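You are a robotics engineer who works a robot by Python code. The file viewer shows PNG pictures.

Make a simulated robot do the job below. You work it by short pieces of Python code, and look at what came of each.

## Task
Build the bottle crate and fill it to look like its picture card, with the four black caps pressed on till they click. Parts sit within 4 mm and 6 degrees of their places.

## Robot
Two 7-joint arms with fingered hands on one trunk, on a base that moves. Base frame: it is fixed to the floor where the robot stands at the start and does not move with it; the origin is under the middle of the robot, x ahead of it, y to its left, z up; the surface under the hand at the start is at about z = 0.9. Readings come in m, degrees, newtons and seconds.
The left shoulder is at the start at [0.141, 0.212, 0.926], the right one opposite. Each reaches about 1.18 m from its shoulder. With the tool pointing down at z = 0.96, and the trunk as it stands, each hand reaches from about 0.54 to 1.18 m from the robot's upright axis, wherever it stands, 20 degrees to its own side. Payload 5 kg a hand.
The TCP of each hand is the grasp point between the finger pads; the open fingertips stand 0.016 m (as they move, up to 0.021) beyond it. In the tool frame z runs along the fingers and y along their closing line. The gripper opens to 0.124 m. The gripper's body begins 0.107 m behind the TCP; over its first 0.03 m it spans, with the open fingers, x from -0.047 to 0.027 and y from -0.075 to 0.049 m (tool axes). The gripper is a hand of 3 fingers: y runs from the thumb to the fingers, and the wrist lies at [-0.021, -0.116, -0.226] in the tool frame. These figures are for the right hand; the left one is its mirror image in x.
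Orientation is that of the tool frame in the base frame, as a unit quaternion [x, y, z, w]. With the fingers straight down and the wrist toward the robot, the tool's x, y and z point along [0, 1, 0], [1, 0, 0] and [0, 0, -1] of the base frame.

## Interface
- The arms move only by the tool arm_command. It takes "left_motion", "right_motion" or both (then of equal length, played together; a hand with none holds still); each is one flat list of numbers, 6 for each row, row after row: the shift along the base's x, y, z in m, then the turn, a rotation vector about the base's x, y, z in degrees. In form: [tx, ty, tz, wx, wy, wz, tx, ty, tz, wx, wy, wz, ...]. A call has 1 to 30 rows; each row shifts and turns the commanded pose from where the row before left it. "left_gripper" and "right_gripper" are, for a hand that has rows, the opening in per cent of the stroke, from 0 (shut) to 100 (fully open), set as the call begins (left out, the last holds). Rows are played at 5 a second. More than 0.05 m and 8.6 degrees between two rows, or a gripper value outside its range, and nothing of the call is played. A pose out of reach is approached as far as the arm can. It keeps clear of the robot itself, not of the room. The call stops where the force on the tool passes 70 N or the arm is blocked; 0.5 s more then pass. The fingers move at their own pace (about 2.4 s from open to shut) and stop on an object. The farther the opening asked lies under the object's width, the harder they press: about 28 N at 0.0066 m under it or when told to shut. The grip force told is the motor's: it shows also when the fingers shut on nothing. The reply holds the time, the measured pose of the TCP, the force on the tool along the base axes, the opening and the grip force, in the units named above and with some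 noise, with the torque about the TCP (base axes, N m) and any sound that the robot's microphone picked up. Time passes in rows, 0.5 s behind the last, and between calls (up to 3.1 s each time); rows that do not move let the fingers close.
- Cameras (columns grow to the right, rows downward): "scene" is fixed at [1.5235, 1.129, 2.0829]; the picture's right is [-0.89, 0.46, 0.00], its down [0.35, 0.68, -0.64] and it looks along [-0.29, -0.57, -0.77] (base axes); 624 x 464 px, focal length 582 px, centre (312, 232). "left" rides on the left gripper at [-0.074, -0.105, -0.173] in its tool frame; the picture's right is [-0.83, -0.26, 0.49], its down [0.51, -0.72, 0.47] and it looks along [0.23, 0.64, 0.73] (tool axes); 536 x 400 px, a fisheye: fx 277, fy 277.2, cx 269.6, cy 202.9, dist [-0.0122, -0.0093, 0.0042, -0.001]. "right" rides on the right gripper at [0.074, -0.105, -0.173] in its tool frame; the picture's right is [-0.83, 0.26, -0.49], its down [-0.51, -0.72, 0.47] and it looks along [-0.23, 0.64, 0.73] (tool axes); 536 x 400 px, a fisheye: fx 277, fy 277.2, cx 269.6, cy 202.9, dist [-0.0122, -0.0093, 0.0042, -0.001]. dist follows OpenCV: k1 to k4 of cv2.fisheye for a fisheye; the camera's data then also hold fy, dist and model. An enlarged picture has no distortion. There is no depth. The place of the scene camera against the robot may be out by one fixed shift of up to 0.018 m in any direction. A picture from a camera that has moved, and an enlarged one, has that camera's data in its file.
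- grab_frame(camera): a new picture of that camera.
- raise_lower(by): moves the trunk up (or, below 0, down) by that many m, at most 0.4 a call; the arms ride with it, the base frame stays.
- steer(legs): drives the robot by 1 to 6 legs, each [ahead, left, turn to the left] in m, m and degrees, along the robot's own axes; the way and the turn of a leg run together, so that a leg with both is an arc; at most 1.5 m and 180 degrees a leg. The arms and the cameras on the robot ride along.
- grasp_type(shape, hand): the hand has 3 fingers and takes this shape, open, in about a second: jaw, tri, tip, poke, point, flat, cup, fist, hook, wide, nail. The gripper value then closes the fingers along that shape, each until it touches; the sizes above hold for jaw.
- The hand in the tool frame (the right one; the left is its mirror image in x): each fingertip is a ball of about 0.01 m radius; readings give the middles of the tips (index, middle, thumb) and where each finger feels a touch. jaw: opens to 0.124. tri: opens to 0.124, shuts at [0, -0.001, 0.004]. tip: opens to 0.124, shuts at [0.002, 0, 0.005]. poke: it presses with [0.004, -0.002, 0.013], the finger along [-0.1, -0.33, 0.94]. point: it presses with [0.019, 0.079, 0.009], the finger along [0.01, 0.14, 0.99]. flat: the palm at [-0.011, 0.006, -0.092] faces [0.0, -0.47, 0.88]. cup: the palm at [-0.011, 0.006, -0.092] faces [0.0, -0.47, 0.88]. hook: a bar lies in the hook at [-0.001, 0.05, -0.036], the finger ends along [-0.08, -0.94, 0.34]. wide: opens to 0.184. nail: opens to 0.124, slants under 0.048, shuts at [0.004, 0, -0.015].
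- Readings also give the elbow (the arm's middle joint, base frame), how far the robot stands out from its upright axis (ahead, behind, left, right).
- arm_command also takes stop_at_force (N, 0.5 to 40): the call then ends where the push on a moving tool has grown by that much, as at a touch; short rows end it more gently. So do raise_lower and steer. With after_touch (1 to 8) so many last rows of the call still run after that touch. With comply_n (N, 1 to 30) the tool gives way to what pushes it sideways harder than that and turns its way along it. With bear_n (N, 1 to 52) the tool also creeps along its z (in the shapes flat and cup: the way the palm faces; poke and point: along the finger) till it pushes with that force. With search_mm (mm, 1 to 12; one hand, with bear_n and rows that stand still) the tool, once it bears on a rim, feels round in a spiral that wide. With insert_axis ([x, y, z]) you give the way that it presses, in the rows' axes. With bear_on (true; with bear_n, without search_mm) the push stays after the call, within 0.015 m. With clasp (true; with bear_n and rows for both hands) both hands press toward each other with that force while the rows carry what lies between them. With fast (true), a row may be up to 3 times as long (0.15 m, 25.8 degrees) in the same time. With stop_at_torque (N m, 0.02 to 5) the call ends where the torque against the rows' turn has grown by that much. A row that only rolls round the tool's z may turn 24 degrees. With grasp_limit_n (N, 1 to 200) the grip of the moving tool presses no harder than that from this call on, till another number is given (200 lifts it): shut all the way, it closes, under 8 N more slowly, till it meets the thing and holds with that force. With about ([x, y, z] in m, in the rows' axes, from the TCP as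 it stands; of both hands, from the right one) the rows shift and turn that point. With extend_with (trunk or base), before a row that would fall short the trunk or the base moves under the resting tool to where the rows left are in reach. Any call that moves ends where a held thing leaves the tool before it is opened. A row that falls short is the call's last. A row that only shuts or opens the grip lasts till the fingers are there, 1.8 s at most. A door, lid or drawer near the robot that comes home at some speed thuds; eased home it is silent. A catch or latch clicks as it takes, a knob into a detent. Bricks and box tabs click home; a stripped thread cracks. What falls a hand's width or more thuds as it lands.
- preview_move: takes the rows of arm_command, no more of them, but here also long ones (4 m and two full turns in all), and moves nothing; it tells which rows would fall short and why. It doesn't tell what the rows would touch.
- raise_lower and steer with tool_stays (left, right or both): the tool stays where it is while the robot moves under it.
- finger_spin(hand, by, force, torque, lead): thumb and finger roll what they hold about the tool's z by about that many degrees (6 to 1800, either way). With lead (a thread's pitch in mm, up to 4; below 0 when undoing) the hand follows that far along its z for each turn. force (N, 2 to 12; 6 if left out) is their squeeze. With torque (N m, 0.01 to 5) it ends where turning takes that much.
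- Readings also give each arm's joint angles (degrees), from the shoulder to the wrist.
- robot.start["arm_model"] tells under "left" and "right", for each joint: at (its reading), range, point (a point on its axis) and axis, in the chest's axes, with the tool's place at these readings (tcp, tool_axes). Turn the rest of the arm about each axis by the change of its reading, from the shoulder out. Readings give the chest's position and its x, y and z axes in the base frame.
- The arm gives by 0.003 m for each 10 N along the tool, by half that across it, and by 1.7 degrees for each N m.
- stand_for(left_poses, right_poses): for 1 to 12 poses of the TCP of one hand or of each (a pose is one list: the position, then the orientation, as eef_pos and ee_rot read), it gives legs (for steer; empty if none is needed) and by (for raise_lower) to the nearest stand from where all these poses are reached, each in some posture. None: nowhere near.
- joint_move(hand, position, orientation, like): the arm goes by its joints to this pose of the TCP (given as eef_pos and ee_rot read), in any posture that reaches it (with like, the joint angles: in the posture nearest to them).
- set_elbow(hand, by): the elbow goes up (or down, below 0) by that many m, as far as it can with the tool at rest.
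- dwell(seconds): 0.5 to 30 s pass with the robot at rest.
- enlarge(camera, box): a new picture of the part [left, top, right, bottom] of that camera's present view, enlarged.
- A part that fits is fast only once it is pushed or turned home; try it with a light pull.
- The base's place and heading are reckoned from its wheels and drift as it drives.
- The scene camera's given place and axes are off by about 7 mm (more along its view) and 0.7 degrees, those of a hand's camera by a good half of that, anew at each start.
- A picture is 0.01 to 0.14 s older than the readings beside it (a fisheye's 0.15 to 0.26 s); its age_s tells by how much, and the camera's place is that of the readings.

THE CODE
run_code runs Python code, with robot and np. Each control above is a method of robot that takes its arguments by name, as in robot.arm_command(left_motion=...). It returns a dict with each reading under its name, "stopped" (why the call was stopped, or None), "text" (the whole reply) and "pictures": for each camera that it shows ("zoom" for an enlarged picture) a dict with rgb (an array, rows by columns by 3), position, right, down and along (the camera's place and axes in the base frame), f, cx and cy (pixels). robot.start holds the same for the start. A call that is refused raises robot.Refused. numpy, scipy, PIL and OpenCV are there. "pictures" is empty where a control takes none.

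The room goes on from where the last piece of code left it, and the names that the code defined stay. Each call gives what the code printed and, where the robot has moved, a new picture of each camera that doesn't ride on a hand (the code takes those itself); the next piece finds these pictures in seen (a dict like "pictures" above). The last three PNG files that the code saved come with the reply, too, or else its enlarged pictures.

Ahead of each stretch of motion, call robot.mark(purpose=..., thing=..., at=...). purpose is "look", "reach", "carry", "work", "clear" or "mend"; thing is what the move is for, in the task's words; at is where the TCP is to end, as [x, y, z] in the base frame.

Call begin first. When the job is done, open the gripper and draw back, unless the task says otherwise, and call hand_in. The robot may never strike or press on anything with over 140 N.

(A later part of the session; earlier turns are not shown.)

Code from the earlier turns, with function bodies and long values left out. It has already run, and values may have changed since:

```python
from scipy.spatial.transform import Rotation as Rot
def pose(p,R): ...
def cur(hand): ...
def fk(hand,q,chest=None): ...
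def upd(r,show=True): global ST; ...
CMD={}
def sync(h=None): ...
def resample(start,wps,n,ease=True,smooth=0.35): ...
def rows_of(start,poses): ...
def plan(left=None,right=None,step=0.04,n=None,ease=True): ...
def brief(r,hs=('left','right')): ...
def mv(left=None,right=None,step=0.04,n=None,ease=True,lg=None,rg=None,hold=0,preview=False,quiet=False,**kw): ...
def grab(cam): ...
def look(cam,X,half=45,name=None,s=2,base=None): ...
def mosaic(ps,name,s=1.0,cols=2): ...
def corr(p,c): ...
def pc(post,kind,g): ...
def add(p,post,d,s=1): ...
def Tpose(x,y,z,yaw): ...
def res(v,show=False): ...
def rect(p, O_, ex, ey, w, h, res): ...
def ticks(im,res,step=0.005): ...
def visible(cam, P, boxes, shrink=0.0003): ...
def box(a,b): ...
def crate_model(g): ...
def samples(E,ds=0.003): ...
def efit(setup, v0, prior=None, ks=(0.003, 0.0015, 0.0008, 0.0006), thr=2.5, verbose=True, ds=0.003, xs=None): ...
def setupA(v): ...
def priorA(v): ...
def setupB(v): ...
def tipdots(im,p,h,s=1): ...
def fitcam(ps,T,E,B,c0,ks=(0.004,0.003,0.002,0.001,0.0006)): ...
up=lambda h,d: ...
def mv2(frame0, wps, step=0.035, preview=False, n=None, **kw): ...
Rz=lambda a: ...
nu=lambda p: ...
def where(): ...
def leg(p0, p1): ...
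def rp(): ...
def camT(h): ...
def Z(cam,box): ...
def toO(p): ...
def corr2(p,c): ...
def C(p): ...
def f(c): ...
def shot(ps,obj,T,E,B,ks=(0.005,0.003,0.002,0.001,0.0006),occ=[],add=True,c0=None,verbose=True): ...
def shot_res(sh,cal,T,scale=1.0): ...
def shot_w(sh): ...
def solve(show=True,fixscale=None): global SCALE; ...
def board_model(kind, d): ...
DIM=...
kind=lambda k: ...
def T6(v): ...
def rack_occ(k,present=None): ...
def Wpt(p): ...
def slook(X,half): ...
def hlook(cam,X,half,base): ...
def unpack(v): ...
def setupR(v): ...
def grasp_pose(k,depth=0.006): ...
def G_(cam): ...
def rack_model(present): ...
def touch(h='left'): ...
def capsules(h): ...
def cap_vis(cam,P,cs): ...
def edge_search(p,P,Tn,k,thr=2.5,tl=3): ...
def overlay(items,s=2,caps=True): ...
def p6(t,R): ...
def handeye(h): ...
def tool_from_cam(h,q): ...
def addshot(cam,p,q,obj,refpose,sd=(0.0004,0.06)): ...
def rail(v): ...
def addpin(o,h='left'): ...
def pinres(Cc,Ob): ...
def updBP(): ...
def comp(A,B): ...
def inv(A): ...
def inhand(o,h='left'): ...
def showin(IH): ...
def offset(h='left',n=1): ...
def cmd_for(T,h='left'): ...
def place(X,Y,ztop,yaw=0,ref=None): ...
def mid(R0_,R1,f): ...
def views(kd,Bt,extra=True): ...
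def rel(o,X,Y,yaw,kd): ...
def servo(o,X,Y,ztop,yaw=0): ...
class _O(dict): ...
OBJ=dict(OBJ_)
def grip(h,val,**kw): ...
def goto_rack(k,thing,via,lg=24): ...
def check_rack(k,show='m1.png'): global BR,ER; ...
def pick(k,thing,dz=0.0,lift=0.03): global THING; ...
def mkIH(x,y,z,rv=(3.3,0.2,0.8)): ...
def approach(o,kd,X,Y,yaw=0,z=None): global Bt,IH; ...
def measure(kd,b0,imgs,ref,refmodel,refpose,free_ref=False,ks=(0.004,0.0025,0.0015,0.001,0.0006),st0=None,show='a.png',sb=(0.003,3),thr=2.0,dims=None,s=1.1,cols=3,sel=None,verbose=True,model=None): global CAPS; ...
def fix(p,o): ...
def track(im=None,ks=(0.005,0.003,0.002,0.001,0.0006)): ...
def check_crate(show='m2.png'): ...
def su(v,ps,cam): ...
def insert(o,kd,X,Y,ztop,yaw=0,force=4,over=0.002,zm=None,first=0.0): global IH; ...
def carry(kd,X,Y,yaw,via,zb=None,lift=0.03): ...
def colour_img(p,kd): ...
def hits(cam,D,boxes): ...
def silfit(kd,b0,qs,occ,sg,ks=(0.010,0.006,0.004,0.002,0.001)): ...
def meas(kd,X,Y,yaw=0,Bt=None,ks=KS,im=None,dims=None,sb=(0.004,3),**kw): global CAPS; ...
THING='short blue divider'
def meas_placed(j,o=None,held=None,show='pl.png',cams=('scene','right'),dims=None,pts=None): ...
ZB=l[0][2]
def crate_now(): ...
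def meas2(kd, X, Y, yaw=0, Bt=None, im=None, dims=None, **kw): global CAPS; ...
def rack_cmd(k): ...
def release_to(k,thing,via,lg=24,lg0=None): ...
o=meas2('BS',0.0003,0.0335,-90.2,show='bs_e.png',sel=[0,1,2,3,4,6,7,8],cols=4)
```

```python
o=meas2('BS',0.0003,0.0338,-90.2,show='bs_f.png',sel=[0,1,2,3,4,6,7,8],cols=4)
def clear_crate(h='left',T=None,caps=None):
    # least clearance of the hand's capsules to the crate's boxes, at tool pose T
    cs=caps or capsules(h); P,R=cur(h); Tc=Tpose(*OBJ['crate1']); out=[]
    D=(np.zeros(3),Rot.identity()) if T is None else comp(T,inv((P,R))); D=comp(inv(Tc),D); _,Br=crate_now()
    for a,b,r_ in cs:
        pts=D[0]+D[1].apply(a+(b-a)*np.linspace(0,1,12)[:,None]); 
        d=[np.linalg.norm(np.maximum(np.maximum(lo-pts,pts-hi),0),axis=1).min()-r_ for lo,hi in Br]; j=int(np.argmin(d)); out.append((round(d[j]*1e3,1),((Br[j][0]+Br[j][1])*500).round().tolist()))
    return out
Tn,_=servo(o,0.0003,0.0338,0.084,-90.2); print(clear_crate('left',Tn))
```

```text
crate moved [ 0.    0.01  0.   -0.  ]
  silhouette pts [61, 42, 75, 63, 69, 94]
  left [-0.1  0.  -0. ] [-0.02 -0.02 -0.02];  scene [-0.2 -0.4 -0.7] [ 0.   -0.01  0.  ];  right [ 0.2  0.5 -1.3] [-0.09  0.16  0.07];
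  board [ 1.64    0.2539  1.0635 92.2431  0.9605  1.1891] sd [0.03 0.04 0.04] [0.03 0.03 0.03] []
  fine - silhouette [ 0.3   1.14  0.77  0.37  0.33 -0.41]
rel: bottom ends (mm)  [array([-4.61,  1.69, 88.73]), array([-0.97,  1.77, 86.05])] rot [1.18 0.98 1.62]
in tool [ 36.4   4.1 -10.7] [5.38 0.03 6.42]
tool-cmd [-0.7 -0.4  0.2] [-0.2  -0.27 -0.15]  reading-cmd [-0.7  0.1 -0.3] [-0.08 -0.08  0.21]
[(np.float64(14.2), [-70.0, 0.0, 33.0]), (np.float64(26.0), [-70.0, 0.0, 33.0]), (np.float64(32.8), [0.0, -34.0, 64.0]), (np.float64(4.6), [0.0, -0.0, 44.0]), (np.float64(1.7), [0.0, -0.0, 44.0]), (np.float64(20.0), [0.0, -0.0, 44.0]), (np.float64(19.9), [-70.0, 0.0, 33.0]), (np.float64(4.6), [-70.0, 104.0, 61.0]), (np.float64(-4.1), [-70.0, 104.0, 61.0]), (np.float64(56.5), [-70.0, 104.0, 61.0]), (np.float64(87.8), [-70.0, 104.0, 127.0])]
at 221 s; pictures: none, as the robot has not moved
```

View /workdir/runs/start0/bs_f.png

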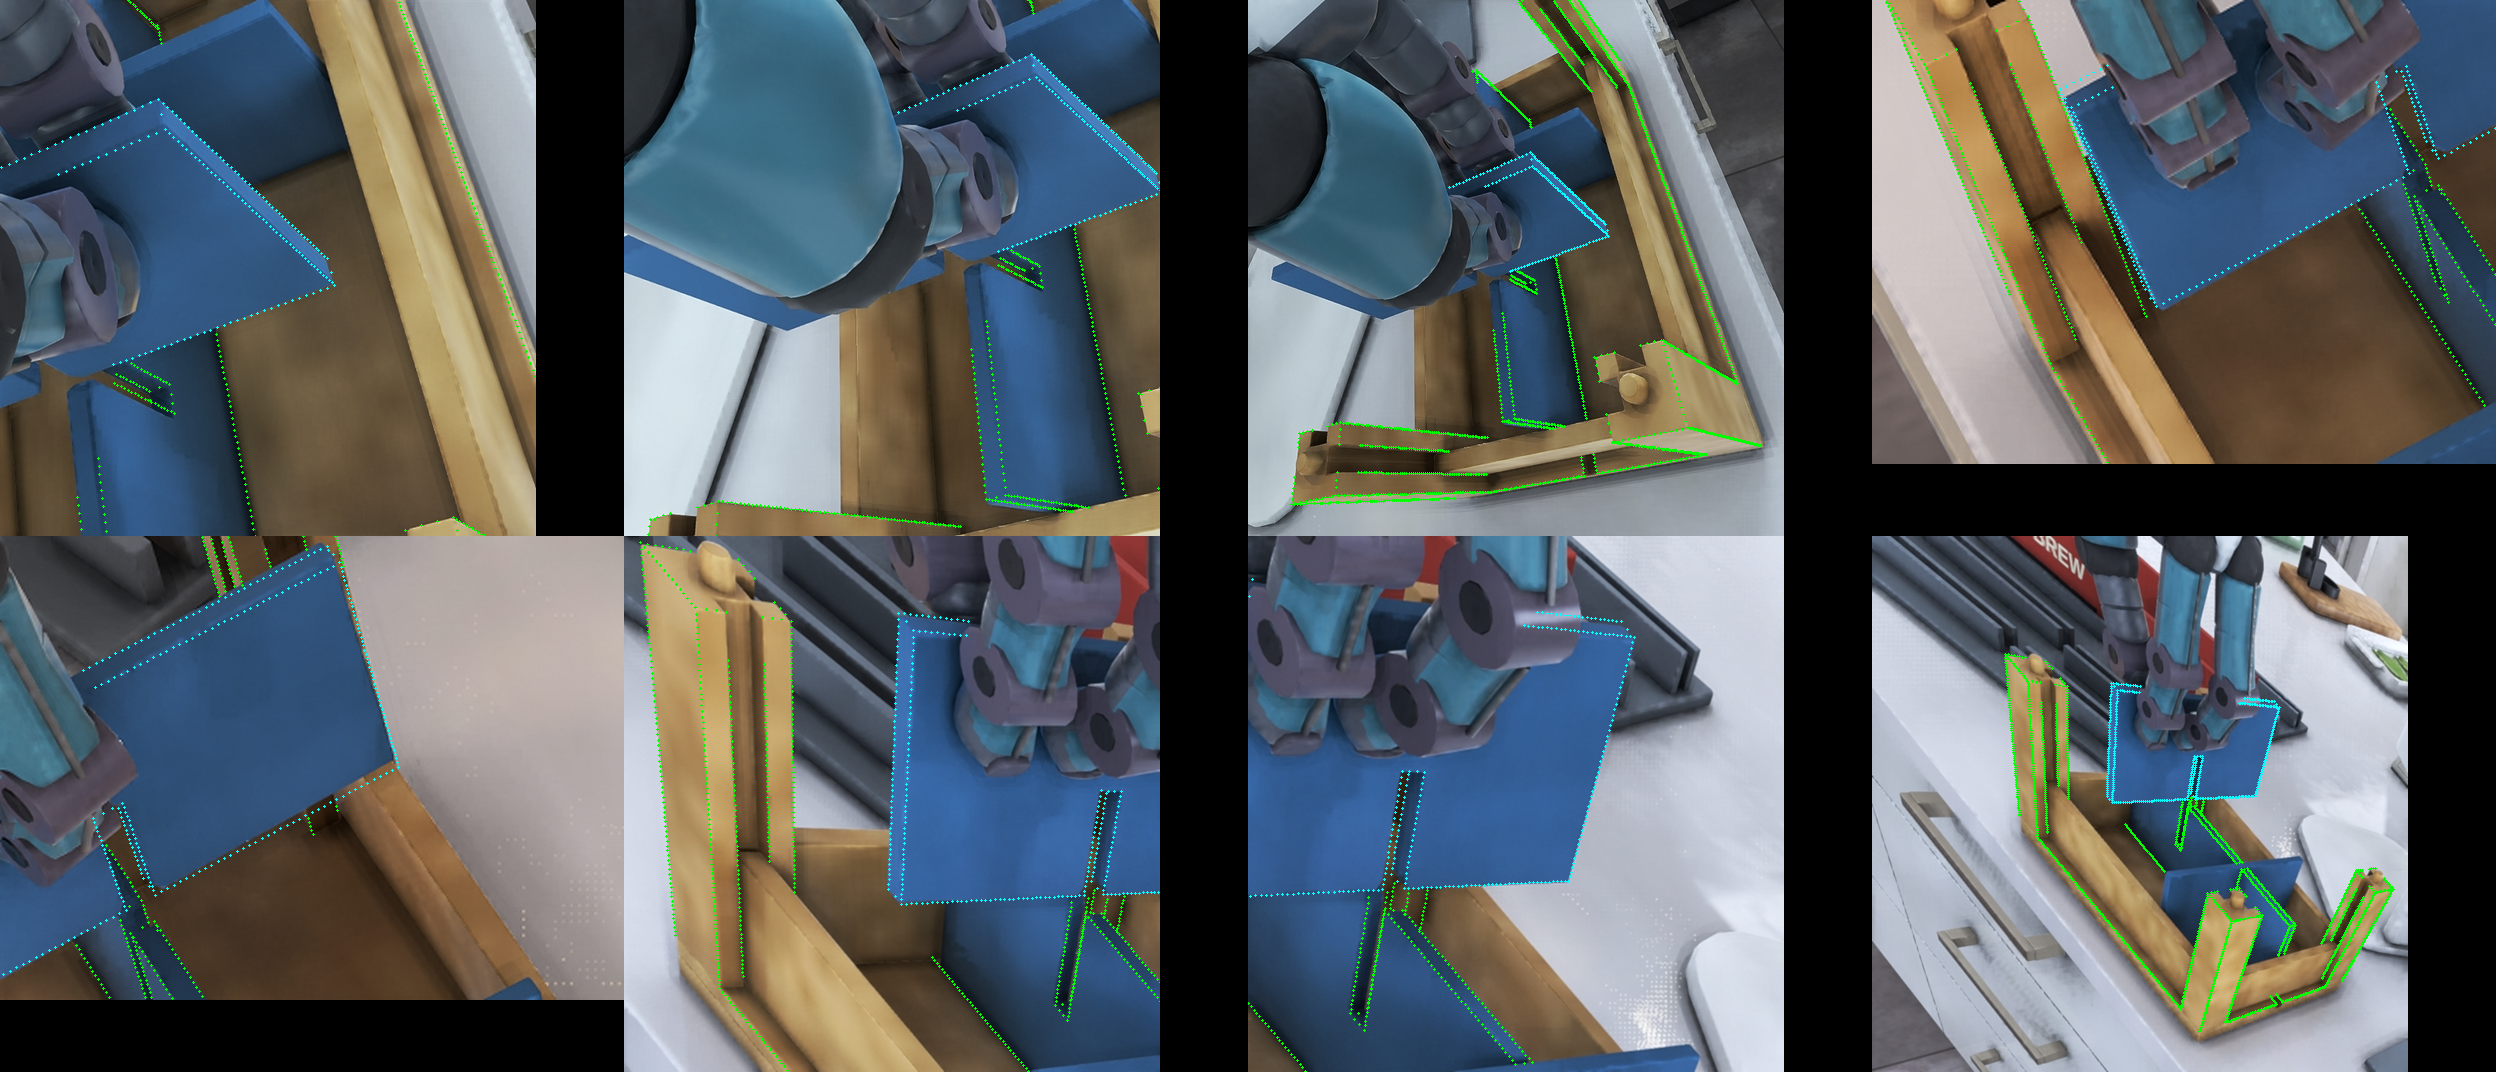

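```python
EXTRA=[]; ob=meas_placed(4,o,'BS',cams=('scene','right','left'),show='pl_b.png')
l=comp(inv(Tpose(*ob['ref'])),T6(ob['b'])); E,B=board_model('BL',DIM['BL']); EXTRA=[l[0]+l[1].apply(E.reshape(-1,3)).reshape(E.shape)]
sl=l[0]+l[1].apply([0,0.0339,0]); print('slot top',sl)
o=meas2('BS',sl[0],sl[1],-90.2,Bt=T6(o['b']),show=None)
r=approach(o,'BS',sl[0],sl[1],-90.2,z=ZB+0.002)
```

```text
scene [-0.3 -0.1  0. ] [0.   0.01 0.03];  right [0.  0.9 0.4] [-0.11  0.03  0.06];  left [-2.   1.4 -0.4] [-0.22 -0.11 -0.19];
  board [   1.6395    0.2884    0.9862 -179.2008   -0.022    -0.0663] sd [0.02 0.02 0.06] [0.01 0.05 0.03] []
rel: bottom ends (mm)  [array([-0.05,  1.04,  4.09]), array([1.07, 1.04, 4.31])] rot [-0.07 -0.02  0.33]
slot top [0.0005 0.0346 0.0837]
  crate moved [ 0.12  0.12  0.   -0.04]
  silhouette pts [63, 43, 75, 64, 69, 95]
  left [-0.3  0.3  0.1] [-0.08 -0.05 -0.01];  scene [-0.3 -0.1 -0.3] [-0.   -0.01  0.  ];  right [ 0.2  0.5 -1.1] [-0.07  0.14  0.06];
  board [ 1.6401  0.254   1.0636 92.1849  1.0565  1.2629] sd [0.03 0.04 0.04] [0.03 0.03 0.03] []
  fine - silhouette [ 0.34  1.19  0.71  0.3   0.37 -0.37]
rel: bottom ends (mm)  [array([-3.84,  1.56, 88.89]), array([-0.27,  1.64, 86.05])] rot [1.25 1.07 1.6 ]
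in tool [ 36.4   4.1 -11. ] [5.36 0.11 6.46]
tool-cmd [-0.7 -0.3 -0. ] [-0.3  -0.28 -0.16]  reading-cmd [-0.7  0.1 -0.3] [-0.08 -0.08  0.21]
t=221.8 stopped=None
 left p=[1.6788, 0.2559, 1.0506] F=[-0.8, 1.1, -0.2] T=[-0.01, -0.02, 0.01] w=0.0 g=25.9 q=[100.8, 44.5, -78.2, 115.3, 94.7, -55.5, -16.3] elb=[1.8646, -0.2772, 1.2178]
  * left_touch: [[-0.0083, 0.0005, 0.0038], [0.0177, 0.0022, 0.005], [0.0004, -0.004, 0.0041]]
  * left joints allow a turn about the tool's z of: [170.0, -160.0]
at 222 s; pictures: scene, pl_b.png
```

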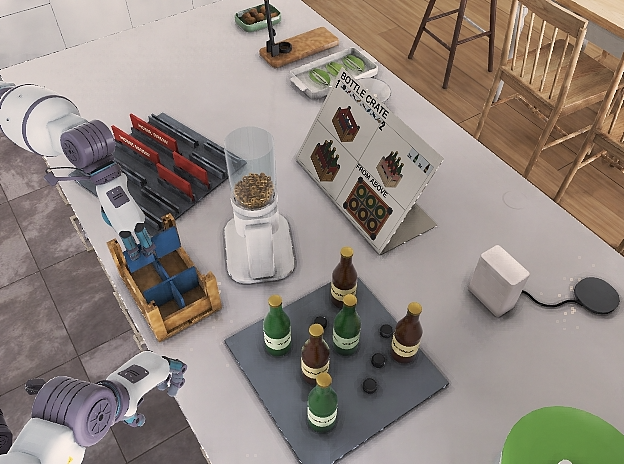

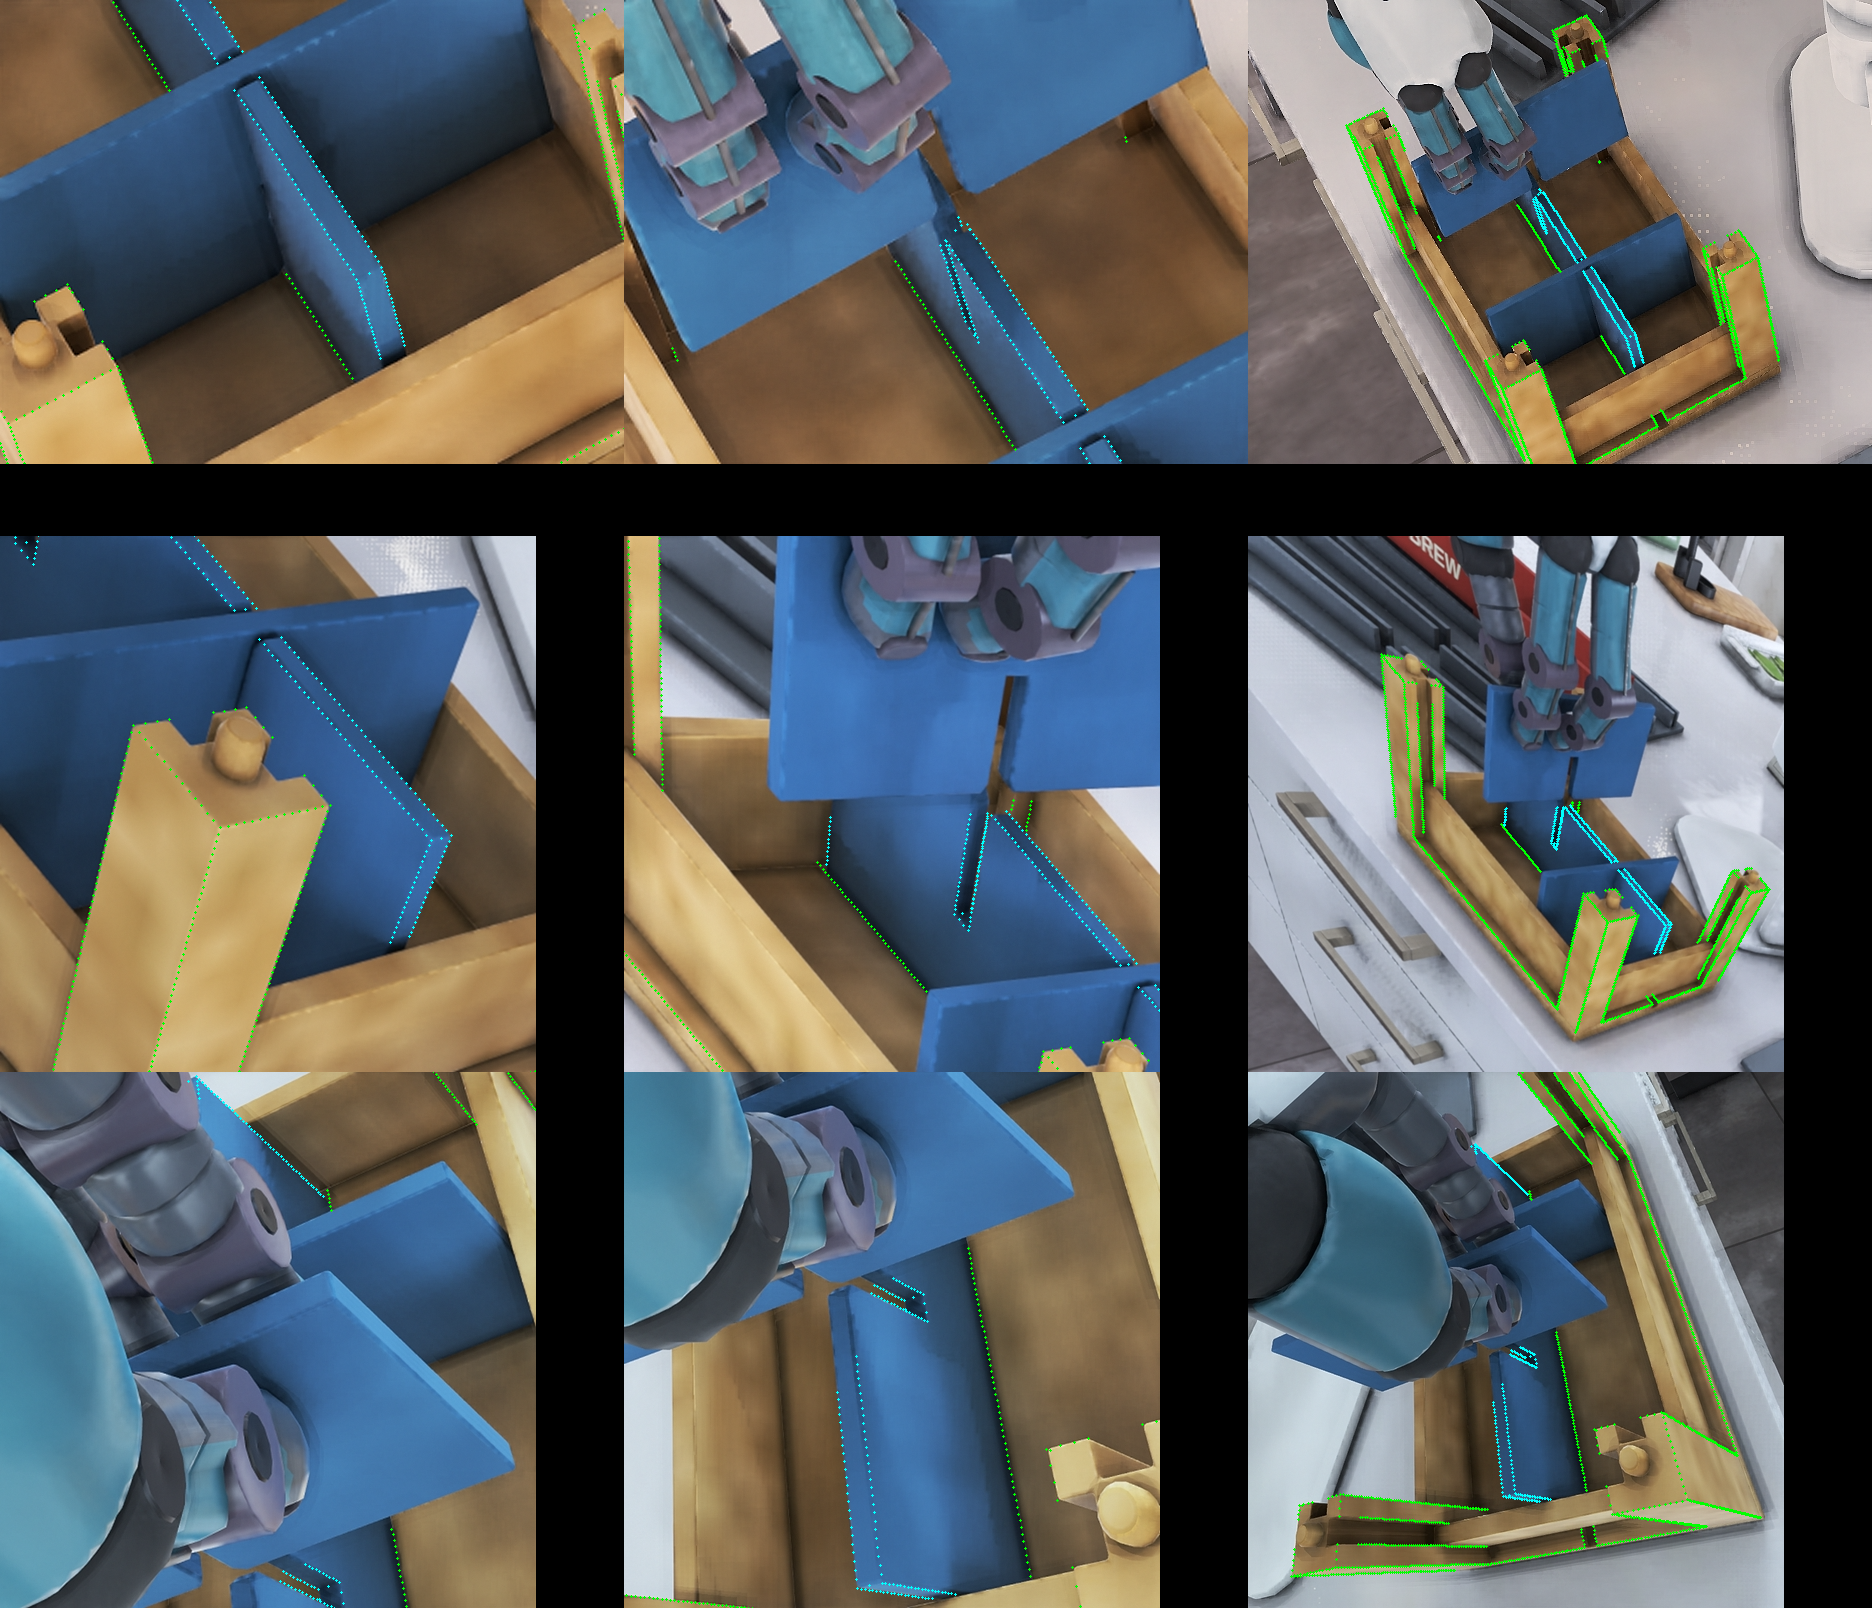

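```python
o=meas2('BS',sl[0],sl[1],-90.2,show='bs_g.png',sel=[0,1,2,3,4,6,7,8],cols=4)
```

```text
crate moved [-0.   -0.01  0.   -0.  ]
  silhouette pts [64, 77, 114, 60, 69, 94]
  left [-0.2  0.6  0.6] [-0.17 -0.09  0.01];  scene [-0.2 -0.   0.2] [-0.   -0.01 -0.  ];  right [ 0.6 -0.1 -0.5] [0.05 0.14 0.01];
  board [ 1.6415  0.2535  1.0628 92.4156  0.0906  0.6321] sd [0.03 0.04 0.04] [0.02 0.03 0.02] []
  fine - silhouette [ 0.09 -0.38  0.77  0.13 -1.07 -0.44]
rel: bottom ends (mm)  [array([-3.32, -0.66, 87.38]), array([ 0.81, -0.58, 85.96])] rot [0.63 0.1  1.84]
in tool [ 36.1   3.  -11.7] [5.18 0.4  4.98]
tool-cmd [ 0.3 -0.   0. ] [-0.58  0.13  0.17]  reading-cmd [ 1.5 -0.4 -0.3] [-0.3   0.15  0.03]
at 222 s; pictures: none, as the robot has not moved
```

View /workdir/runs/start0/bs_g.png

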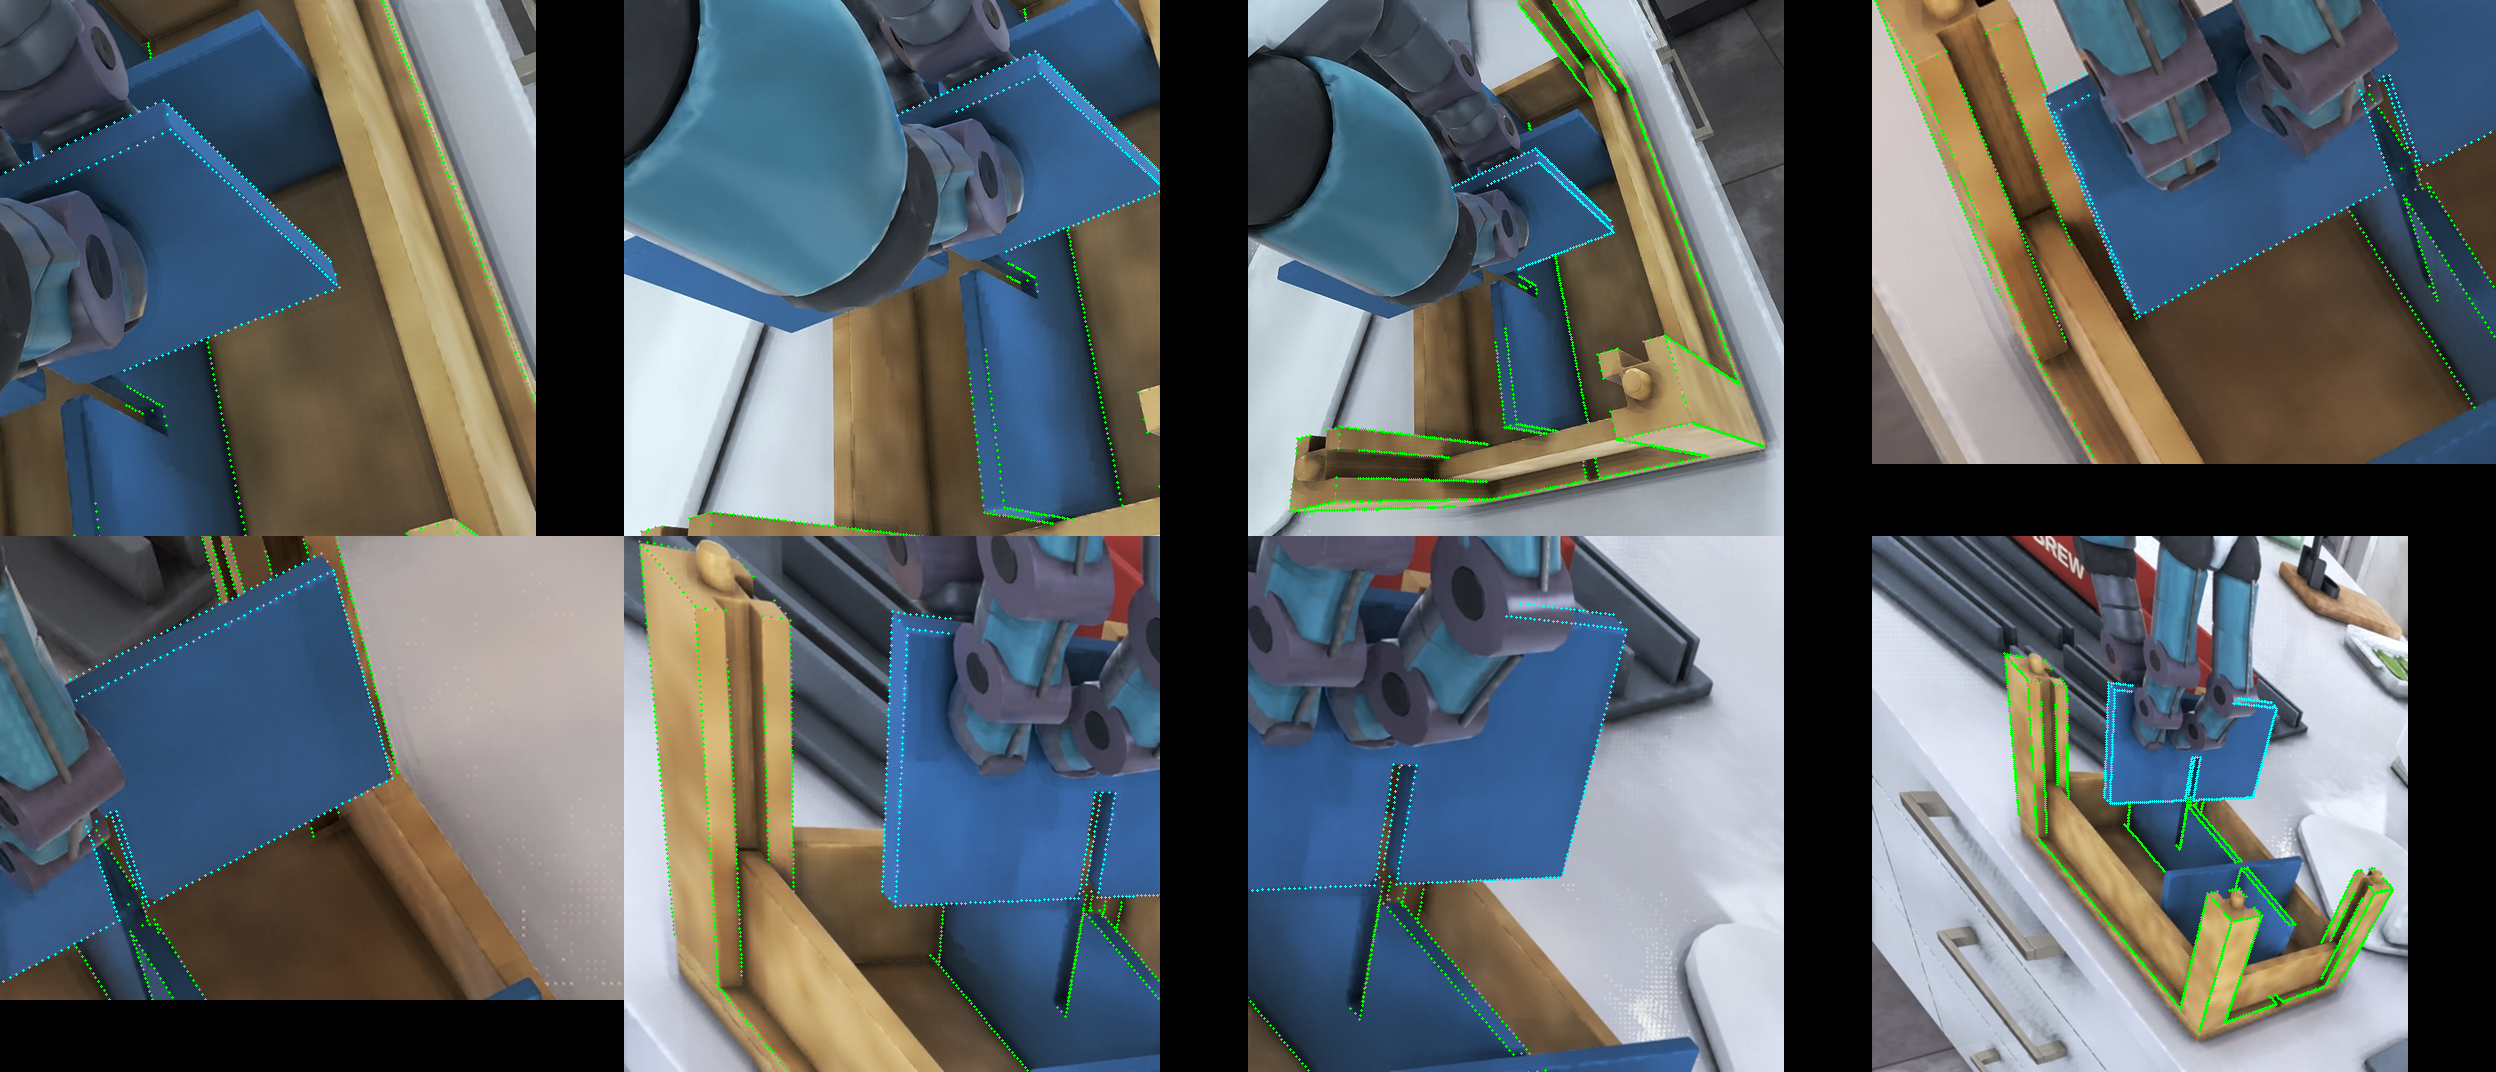

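```python
Bt=insert(o,'BS',sl[0],sl[1]-0.0009,0.084,-91.7,zm=ZB,over=0.003,force=3.5)
```

```text
t=224.8 stopped=stopped in row 12 (left hand): the force on the tool changed by as much as was asked; the commanded pose now lies on the row's line, as far along as the tool got
 left p=[1.6762, 0.2554, 1.0159] F=[0.6, 0.6, 0.9] T=[-0.02, -0.04, 0.01] w=0.0 g=25.3 q=[98.1, 43.8, -79.1, 112.9, 96.5, -55.0, -22.9] elb=[1.8634, -0.276, 1.1998]
  * left_touch: [[-0.0083, 0.0026, 0.0055], [0.0167, 0.002, 0.0048], [-0.0004, -0.0037, 0.0049]]
  * left joints allow a turn about the tool's z of: [170.0, -170.0]
  * stopped in row 12 (left hand): the force on the tool changed by as much as was asked; the commanded pose now lies on the row's line, as far along as the tool got
short of the target by mm 41.92637330873128
at 225 s; pictures: scene
```

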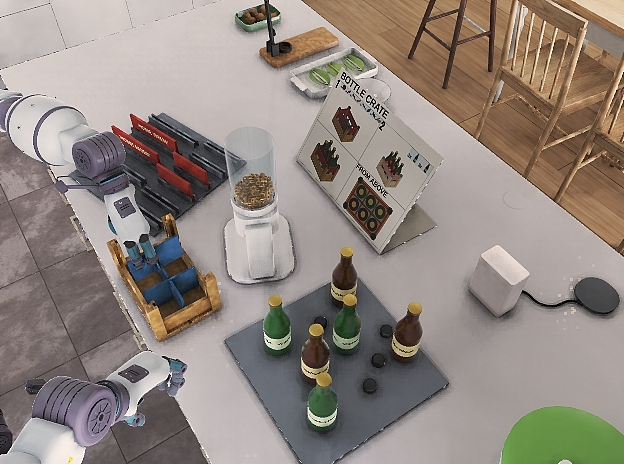

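```python
o=meas2('BS',0,0.034,-90,Bt=Bt,show='bs_h.png',sel=[0,1,2,3,4,6,7,8],cols=4)
```

```text
crate moved [ 0.05  0.13  0.   -0.03]
  silhouette pts [56, 68, 107, 43, 42, 75]
  left [-0.3  1.4  0.7] [-0.51 -0.11 -0.04];  scene [-0.2 -0.   0.2] [ 0.01 -0.01  0.  ];  right [ 1.1 -0.  -0.2] [ 0.02  0.13 -0.05];
  board [ 1.6414  0.253   1.028  93.4849 -0.7885  2.2596] sd [0.02 0.04 0.04] [0.02 0.03 0.03] []
  fine - silhouette [ 0.33 -0.13  0.65 -0.21 -0.91  0.06]
rel: bottom ends (mm)  [array([-4.68,  2.07, 54.4 ]), array([ 1.54,  2.32, 49.32])] rot [ 2.28 -0.73  2.75]
in tool [ 34.1   0.4 -13.5] [4.45 3.09 0.56]
tool-cmd [-0.5 -0.1 -1.9] [-0.46 -0.06  0.04]  reading-cmd [ 0.1 -0.9 -1. ] [-0.35 -0.19  0.1 ]
at 225 s; pictures: none, as the robot has not moved
```

View /workdir/runs/start0/bs_h.png

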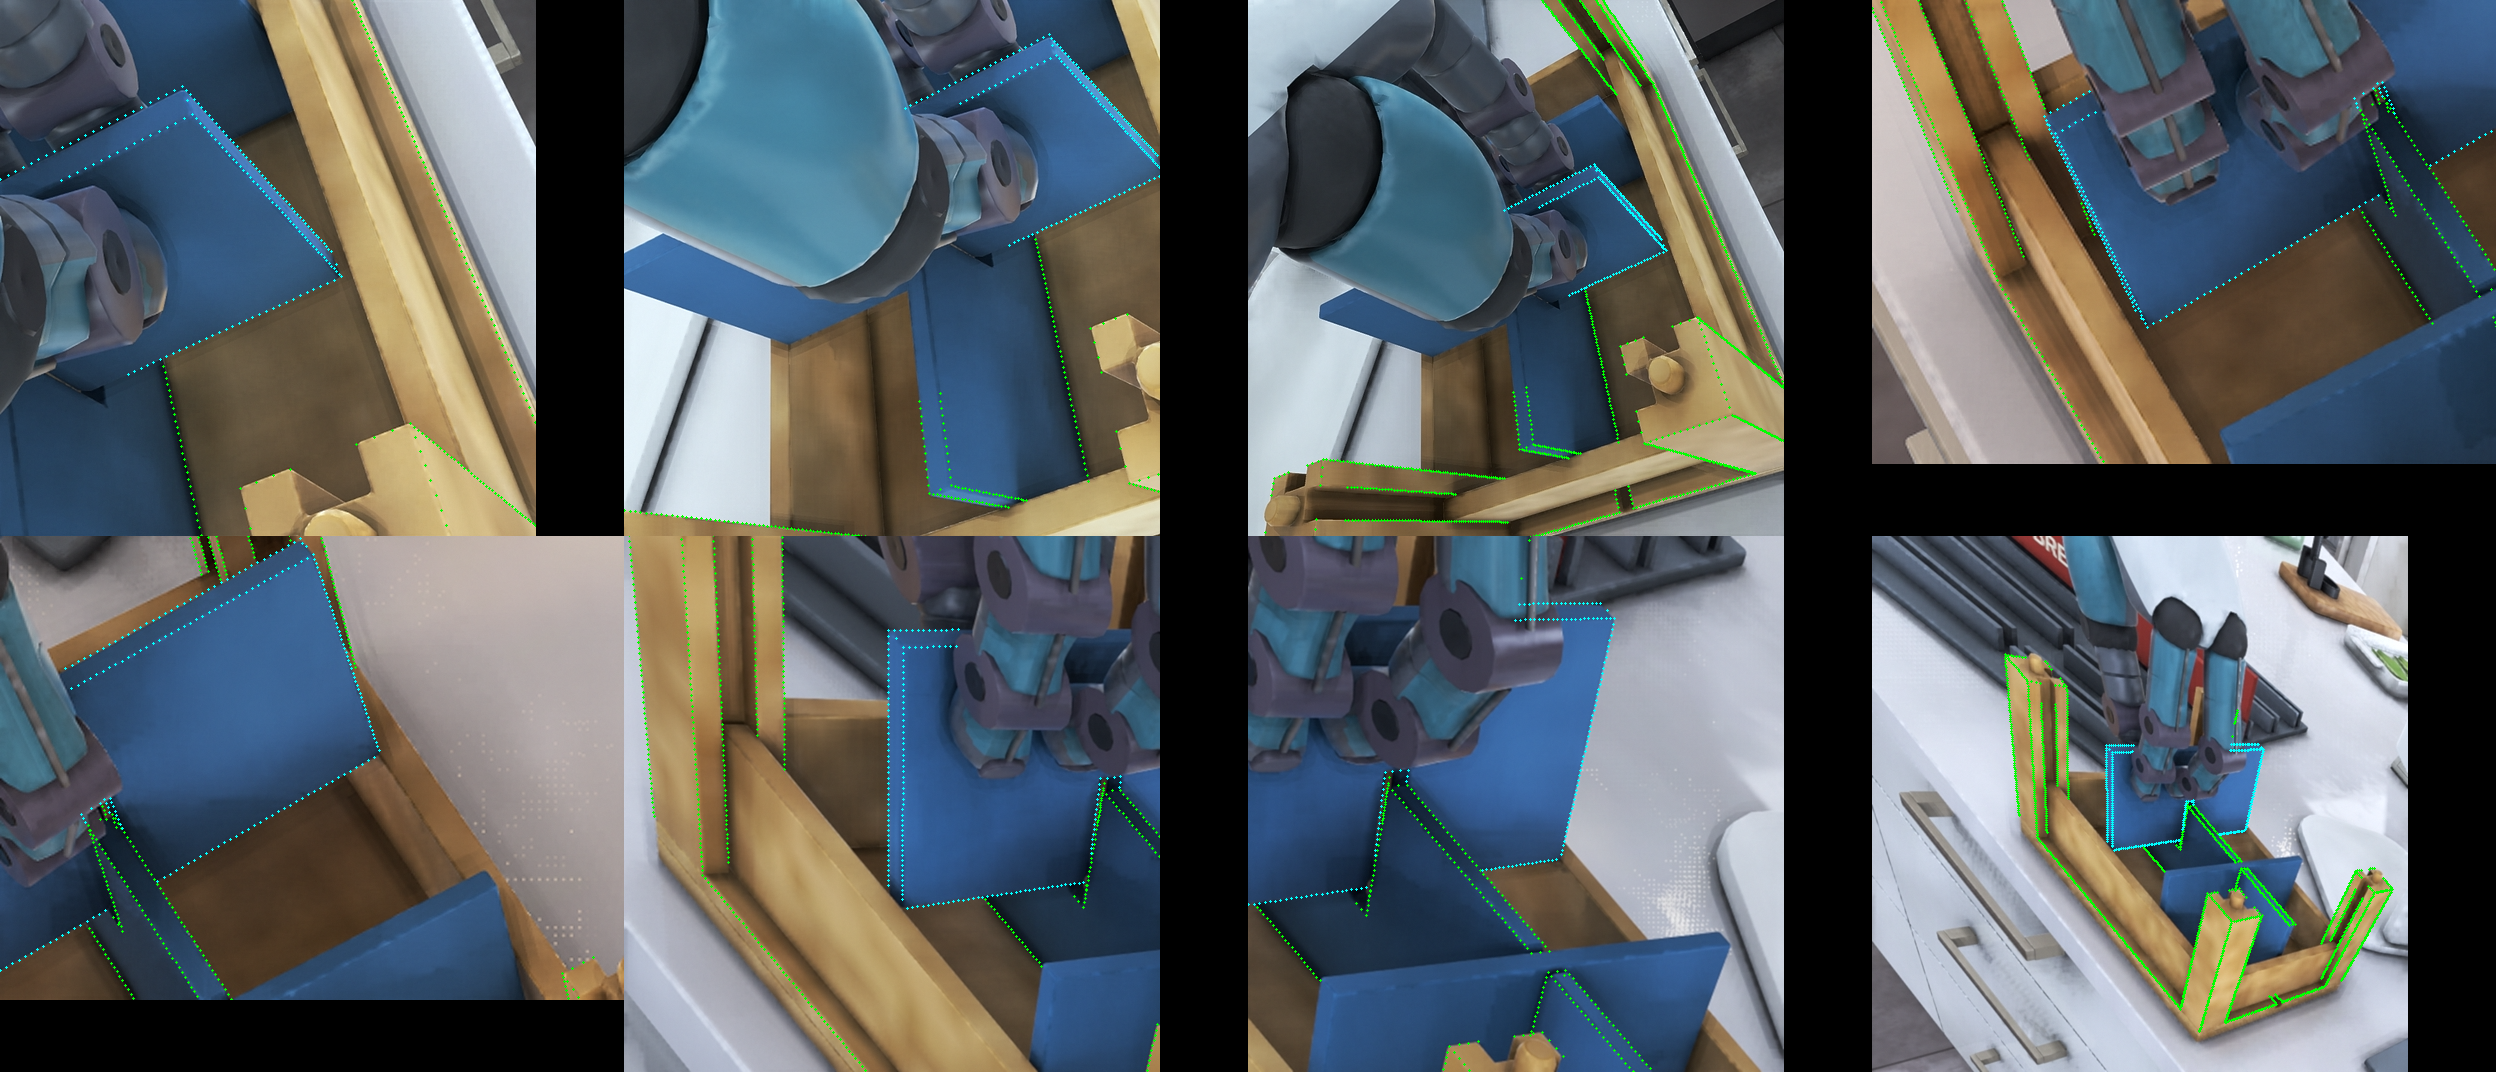

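```python
OBJ['crate1']=o['ref']; IH=inhand(o)
Tn,Bt=servo(o,-0.0003,0.0342,0.0555+DIM['BS'][2],-90.3)
robot.mark(purpose='mend',thing=THING,at=list(map(float,Tn[0])))
print(Tn[0]-CMD['left'][0])
r=mv(left=Tn,n=3,stop_at_force=5)
```

```text
[0.0001 0.0002 0.0051]
t=225.8 stopped=None
 left p=[1.6754, 0.2551, 1.0193] F=[-0.1, -0.3, -0.7] T=[-0.03, 0.02, 0.0] w=0.0 g=25.5 q=[98.4, 42.3, -78.4, 110.4, 100.9, -58.4, -26.6] elb=[1.857, -0.2674, 1.1981]
  * left_touch: [[-0.0089, 0.0025, 0.0042], [0.0167, 0.0022, 0.0037], [-0.0001, -0.0042, 0.004]]
  * left joints allow a turn about the tool's z of: [160.0, -170.0]
at 226 s; pictures: scene
```

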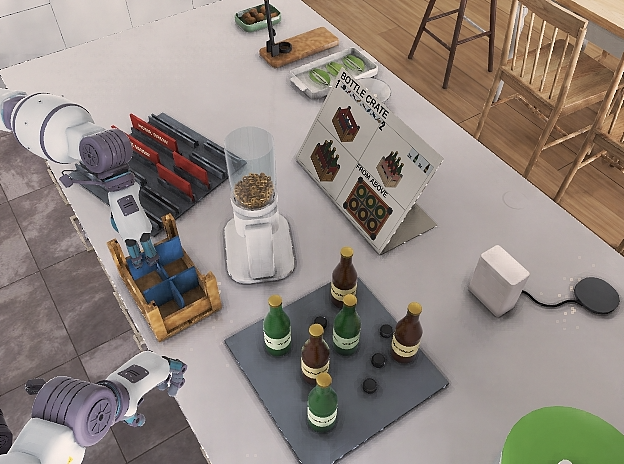

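```python
o=meas2('BS',0,0.034,-90,Bt=Bt,show='bs_i.png',sel=[0,1,2,3,4,6,7,8],cols=4)
Tn,_=servo(o,0.0,0.0342,0.084,-90.2); print(clear_crate('left',Tn))
```

```text
crate moved [-0.01 -0.03  0.   -0.  ]
  silhouette pts [54, 67, 99, 40, 39, 75]
  left [-0.   1.6  0.9] [-0.58 -0.07 -0.05];  scene [-0.4 -0.4 -0.2] [ 0.02 -0.01  0.01];  right [ 0.8  0.4 -0.9] [-0.11  0.13 -0.01];
  board [ 1.6401  0.2557  1.0311 90.4675 -0.0365 -0.0694] sd [0.03 0.04 0.04] [0.03 0.03 0.03] []
  fine - silhouette [ 0.06 -0.27  0.34 -0.05 -1.17 -0.23]
rel: bottom ends (mm)  [array([ 0.64,  0.44, 54.88]), array([ 0.02,  0.44, 55.04])] rot [-0.07 -0.04 -0.28]
in tool [ 34.3   0.4 -13.1] [4.52 2.71 0.41]
tool-cmd [-1.2  0.3 -2.2] [-0.36  0.27 -0.09]  reading-cmd [-0.8 -1.4 -2.7] [-0.24 -0.06  0.06]
[(np.float64(15.2), [-70.0, 0.0, 33.0]), (np.float64(27.8), [0.0, -0.0, 44.0]), (np.float64(34.7), [0.0, -34.0, 64.0]), (np.float64(5.6), [0.0, -0.0, 44.0]), (np.float64(2.8), [0.0, -0.0, 44.0]), (np.float64(20.7), [0.0, -0.0, 44.0]), (np.float64(20.2), [0.0, 67.0, 44.0]), (np.float64(11.5), [-70.0, 104.0, 61.0]), (np.float64(3.5), [-70.0, 104.0, 61.0]), (np.float64(60.8), [-70.0, 104.0, 61.0]), (np.float64(95.9), [-70.0, 104.0, 127.0])]
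at 226 s; pictures: none, as the robot has not moved
```

```python
Bt=insert(o,'BS',-0.0002,0.0342,0.084,-90.1,zm=0.0546,over=0.003,force=3.5)
```

```text
t=227.8 stopped=stopped in row 7 (left hand): the force on the tool changed by as much as was asked; the commanded pose now lies on the row's line, as far along as the tool got
 left p=[1.676, 0.2548, 1.0019] F=[-0.3, 0.9, 0.4] T=[0.0, -0.01, -0.01] w=0.0 g=25.6 q=[96.8, 42.4, -78.6, 110.3, 99.6, -57.6, -27.3] elb=[1.8563, -0.2665, 1.1899]
  * left_touch: [[-0.0092, 0.0021, 0.0047], [0.0159, 0.0006, 0.004], [-0.0014, -0.004, 0.0039]]
  * left joints allow a turn about the tool's z of: [160.0, -170.0]
  * stopped in row 7 (left hand): the force on the tool changed by as much as was asked; the commanded pose now lies on the row's line, as far along as the tool got
short of the target by mm 25.63012671387466
at 228 s; pictures: scene
```

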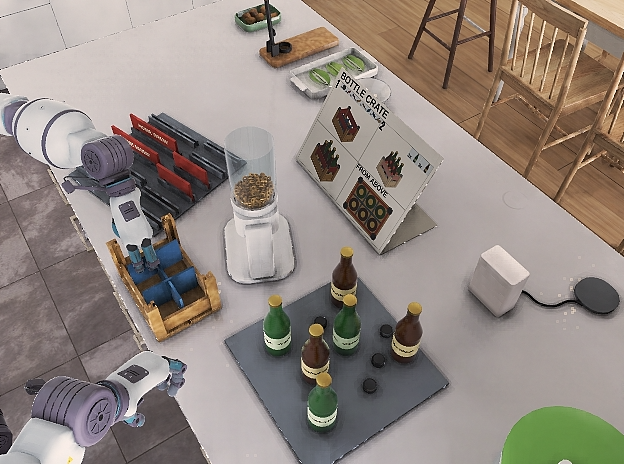

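```python
o=meas2('BS',0,0.034,-90,Bt=Bt,show='bs_j.png',sel=[0,1,2,3,4,6,7,8],cols=4)
```

```text
crate moved [ 0.94 -0.22  0.    0.14]
  silhouette pts [44, 52, 61, 37, 38, 57]
  left [ 0.5 -1.1 -0.9] [ 0.32  0.14 -0.01];  scene [-0.   0.1  0.1] [-0.   -0.01 -0.01];  right [ 0.9  0.9 -2.1] [-0.18  0.3   0.06];
  board [ 1.6452  0.2537  1.0164 91.3836 -0.3411  2.2229] sd [0.03 0.04 0.06] [0.03 0.04 0.04] []
  fine - silhouette [-0.65 -1.09  0.67 -0.39 -1.34 -1.21]
rel: bottom ends (mm)  [array([-1.72, -0.68, 42.75]), array([-0.58, -0.58, 37.76])] rot [ 2.22 -0.33  0.5 ]
in tool [ 29.9   0.2 -12.4] [ 4.91  4.42 -0.3 ]
tool-cmd [-1.4 -1.1  2.3] [ 0.36  0.84 -0.12]  reading-cmd [-0.9 -1.3 -1. ] [-0.32  0.1  -0.12]
at 228 s; pictures: none, as the robot has not moved
```

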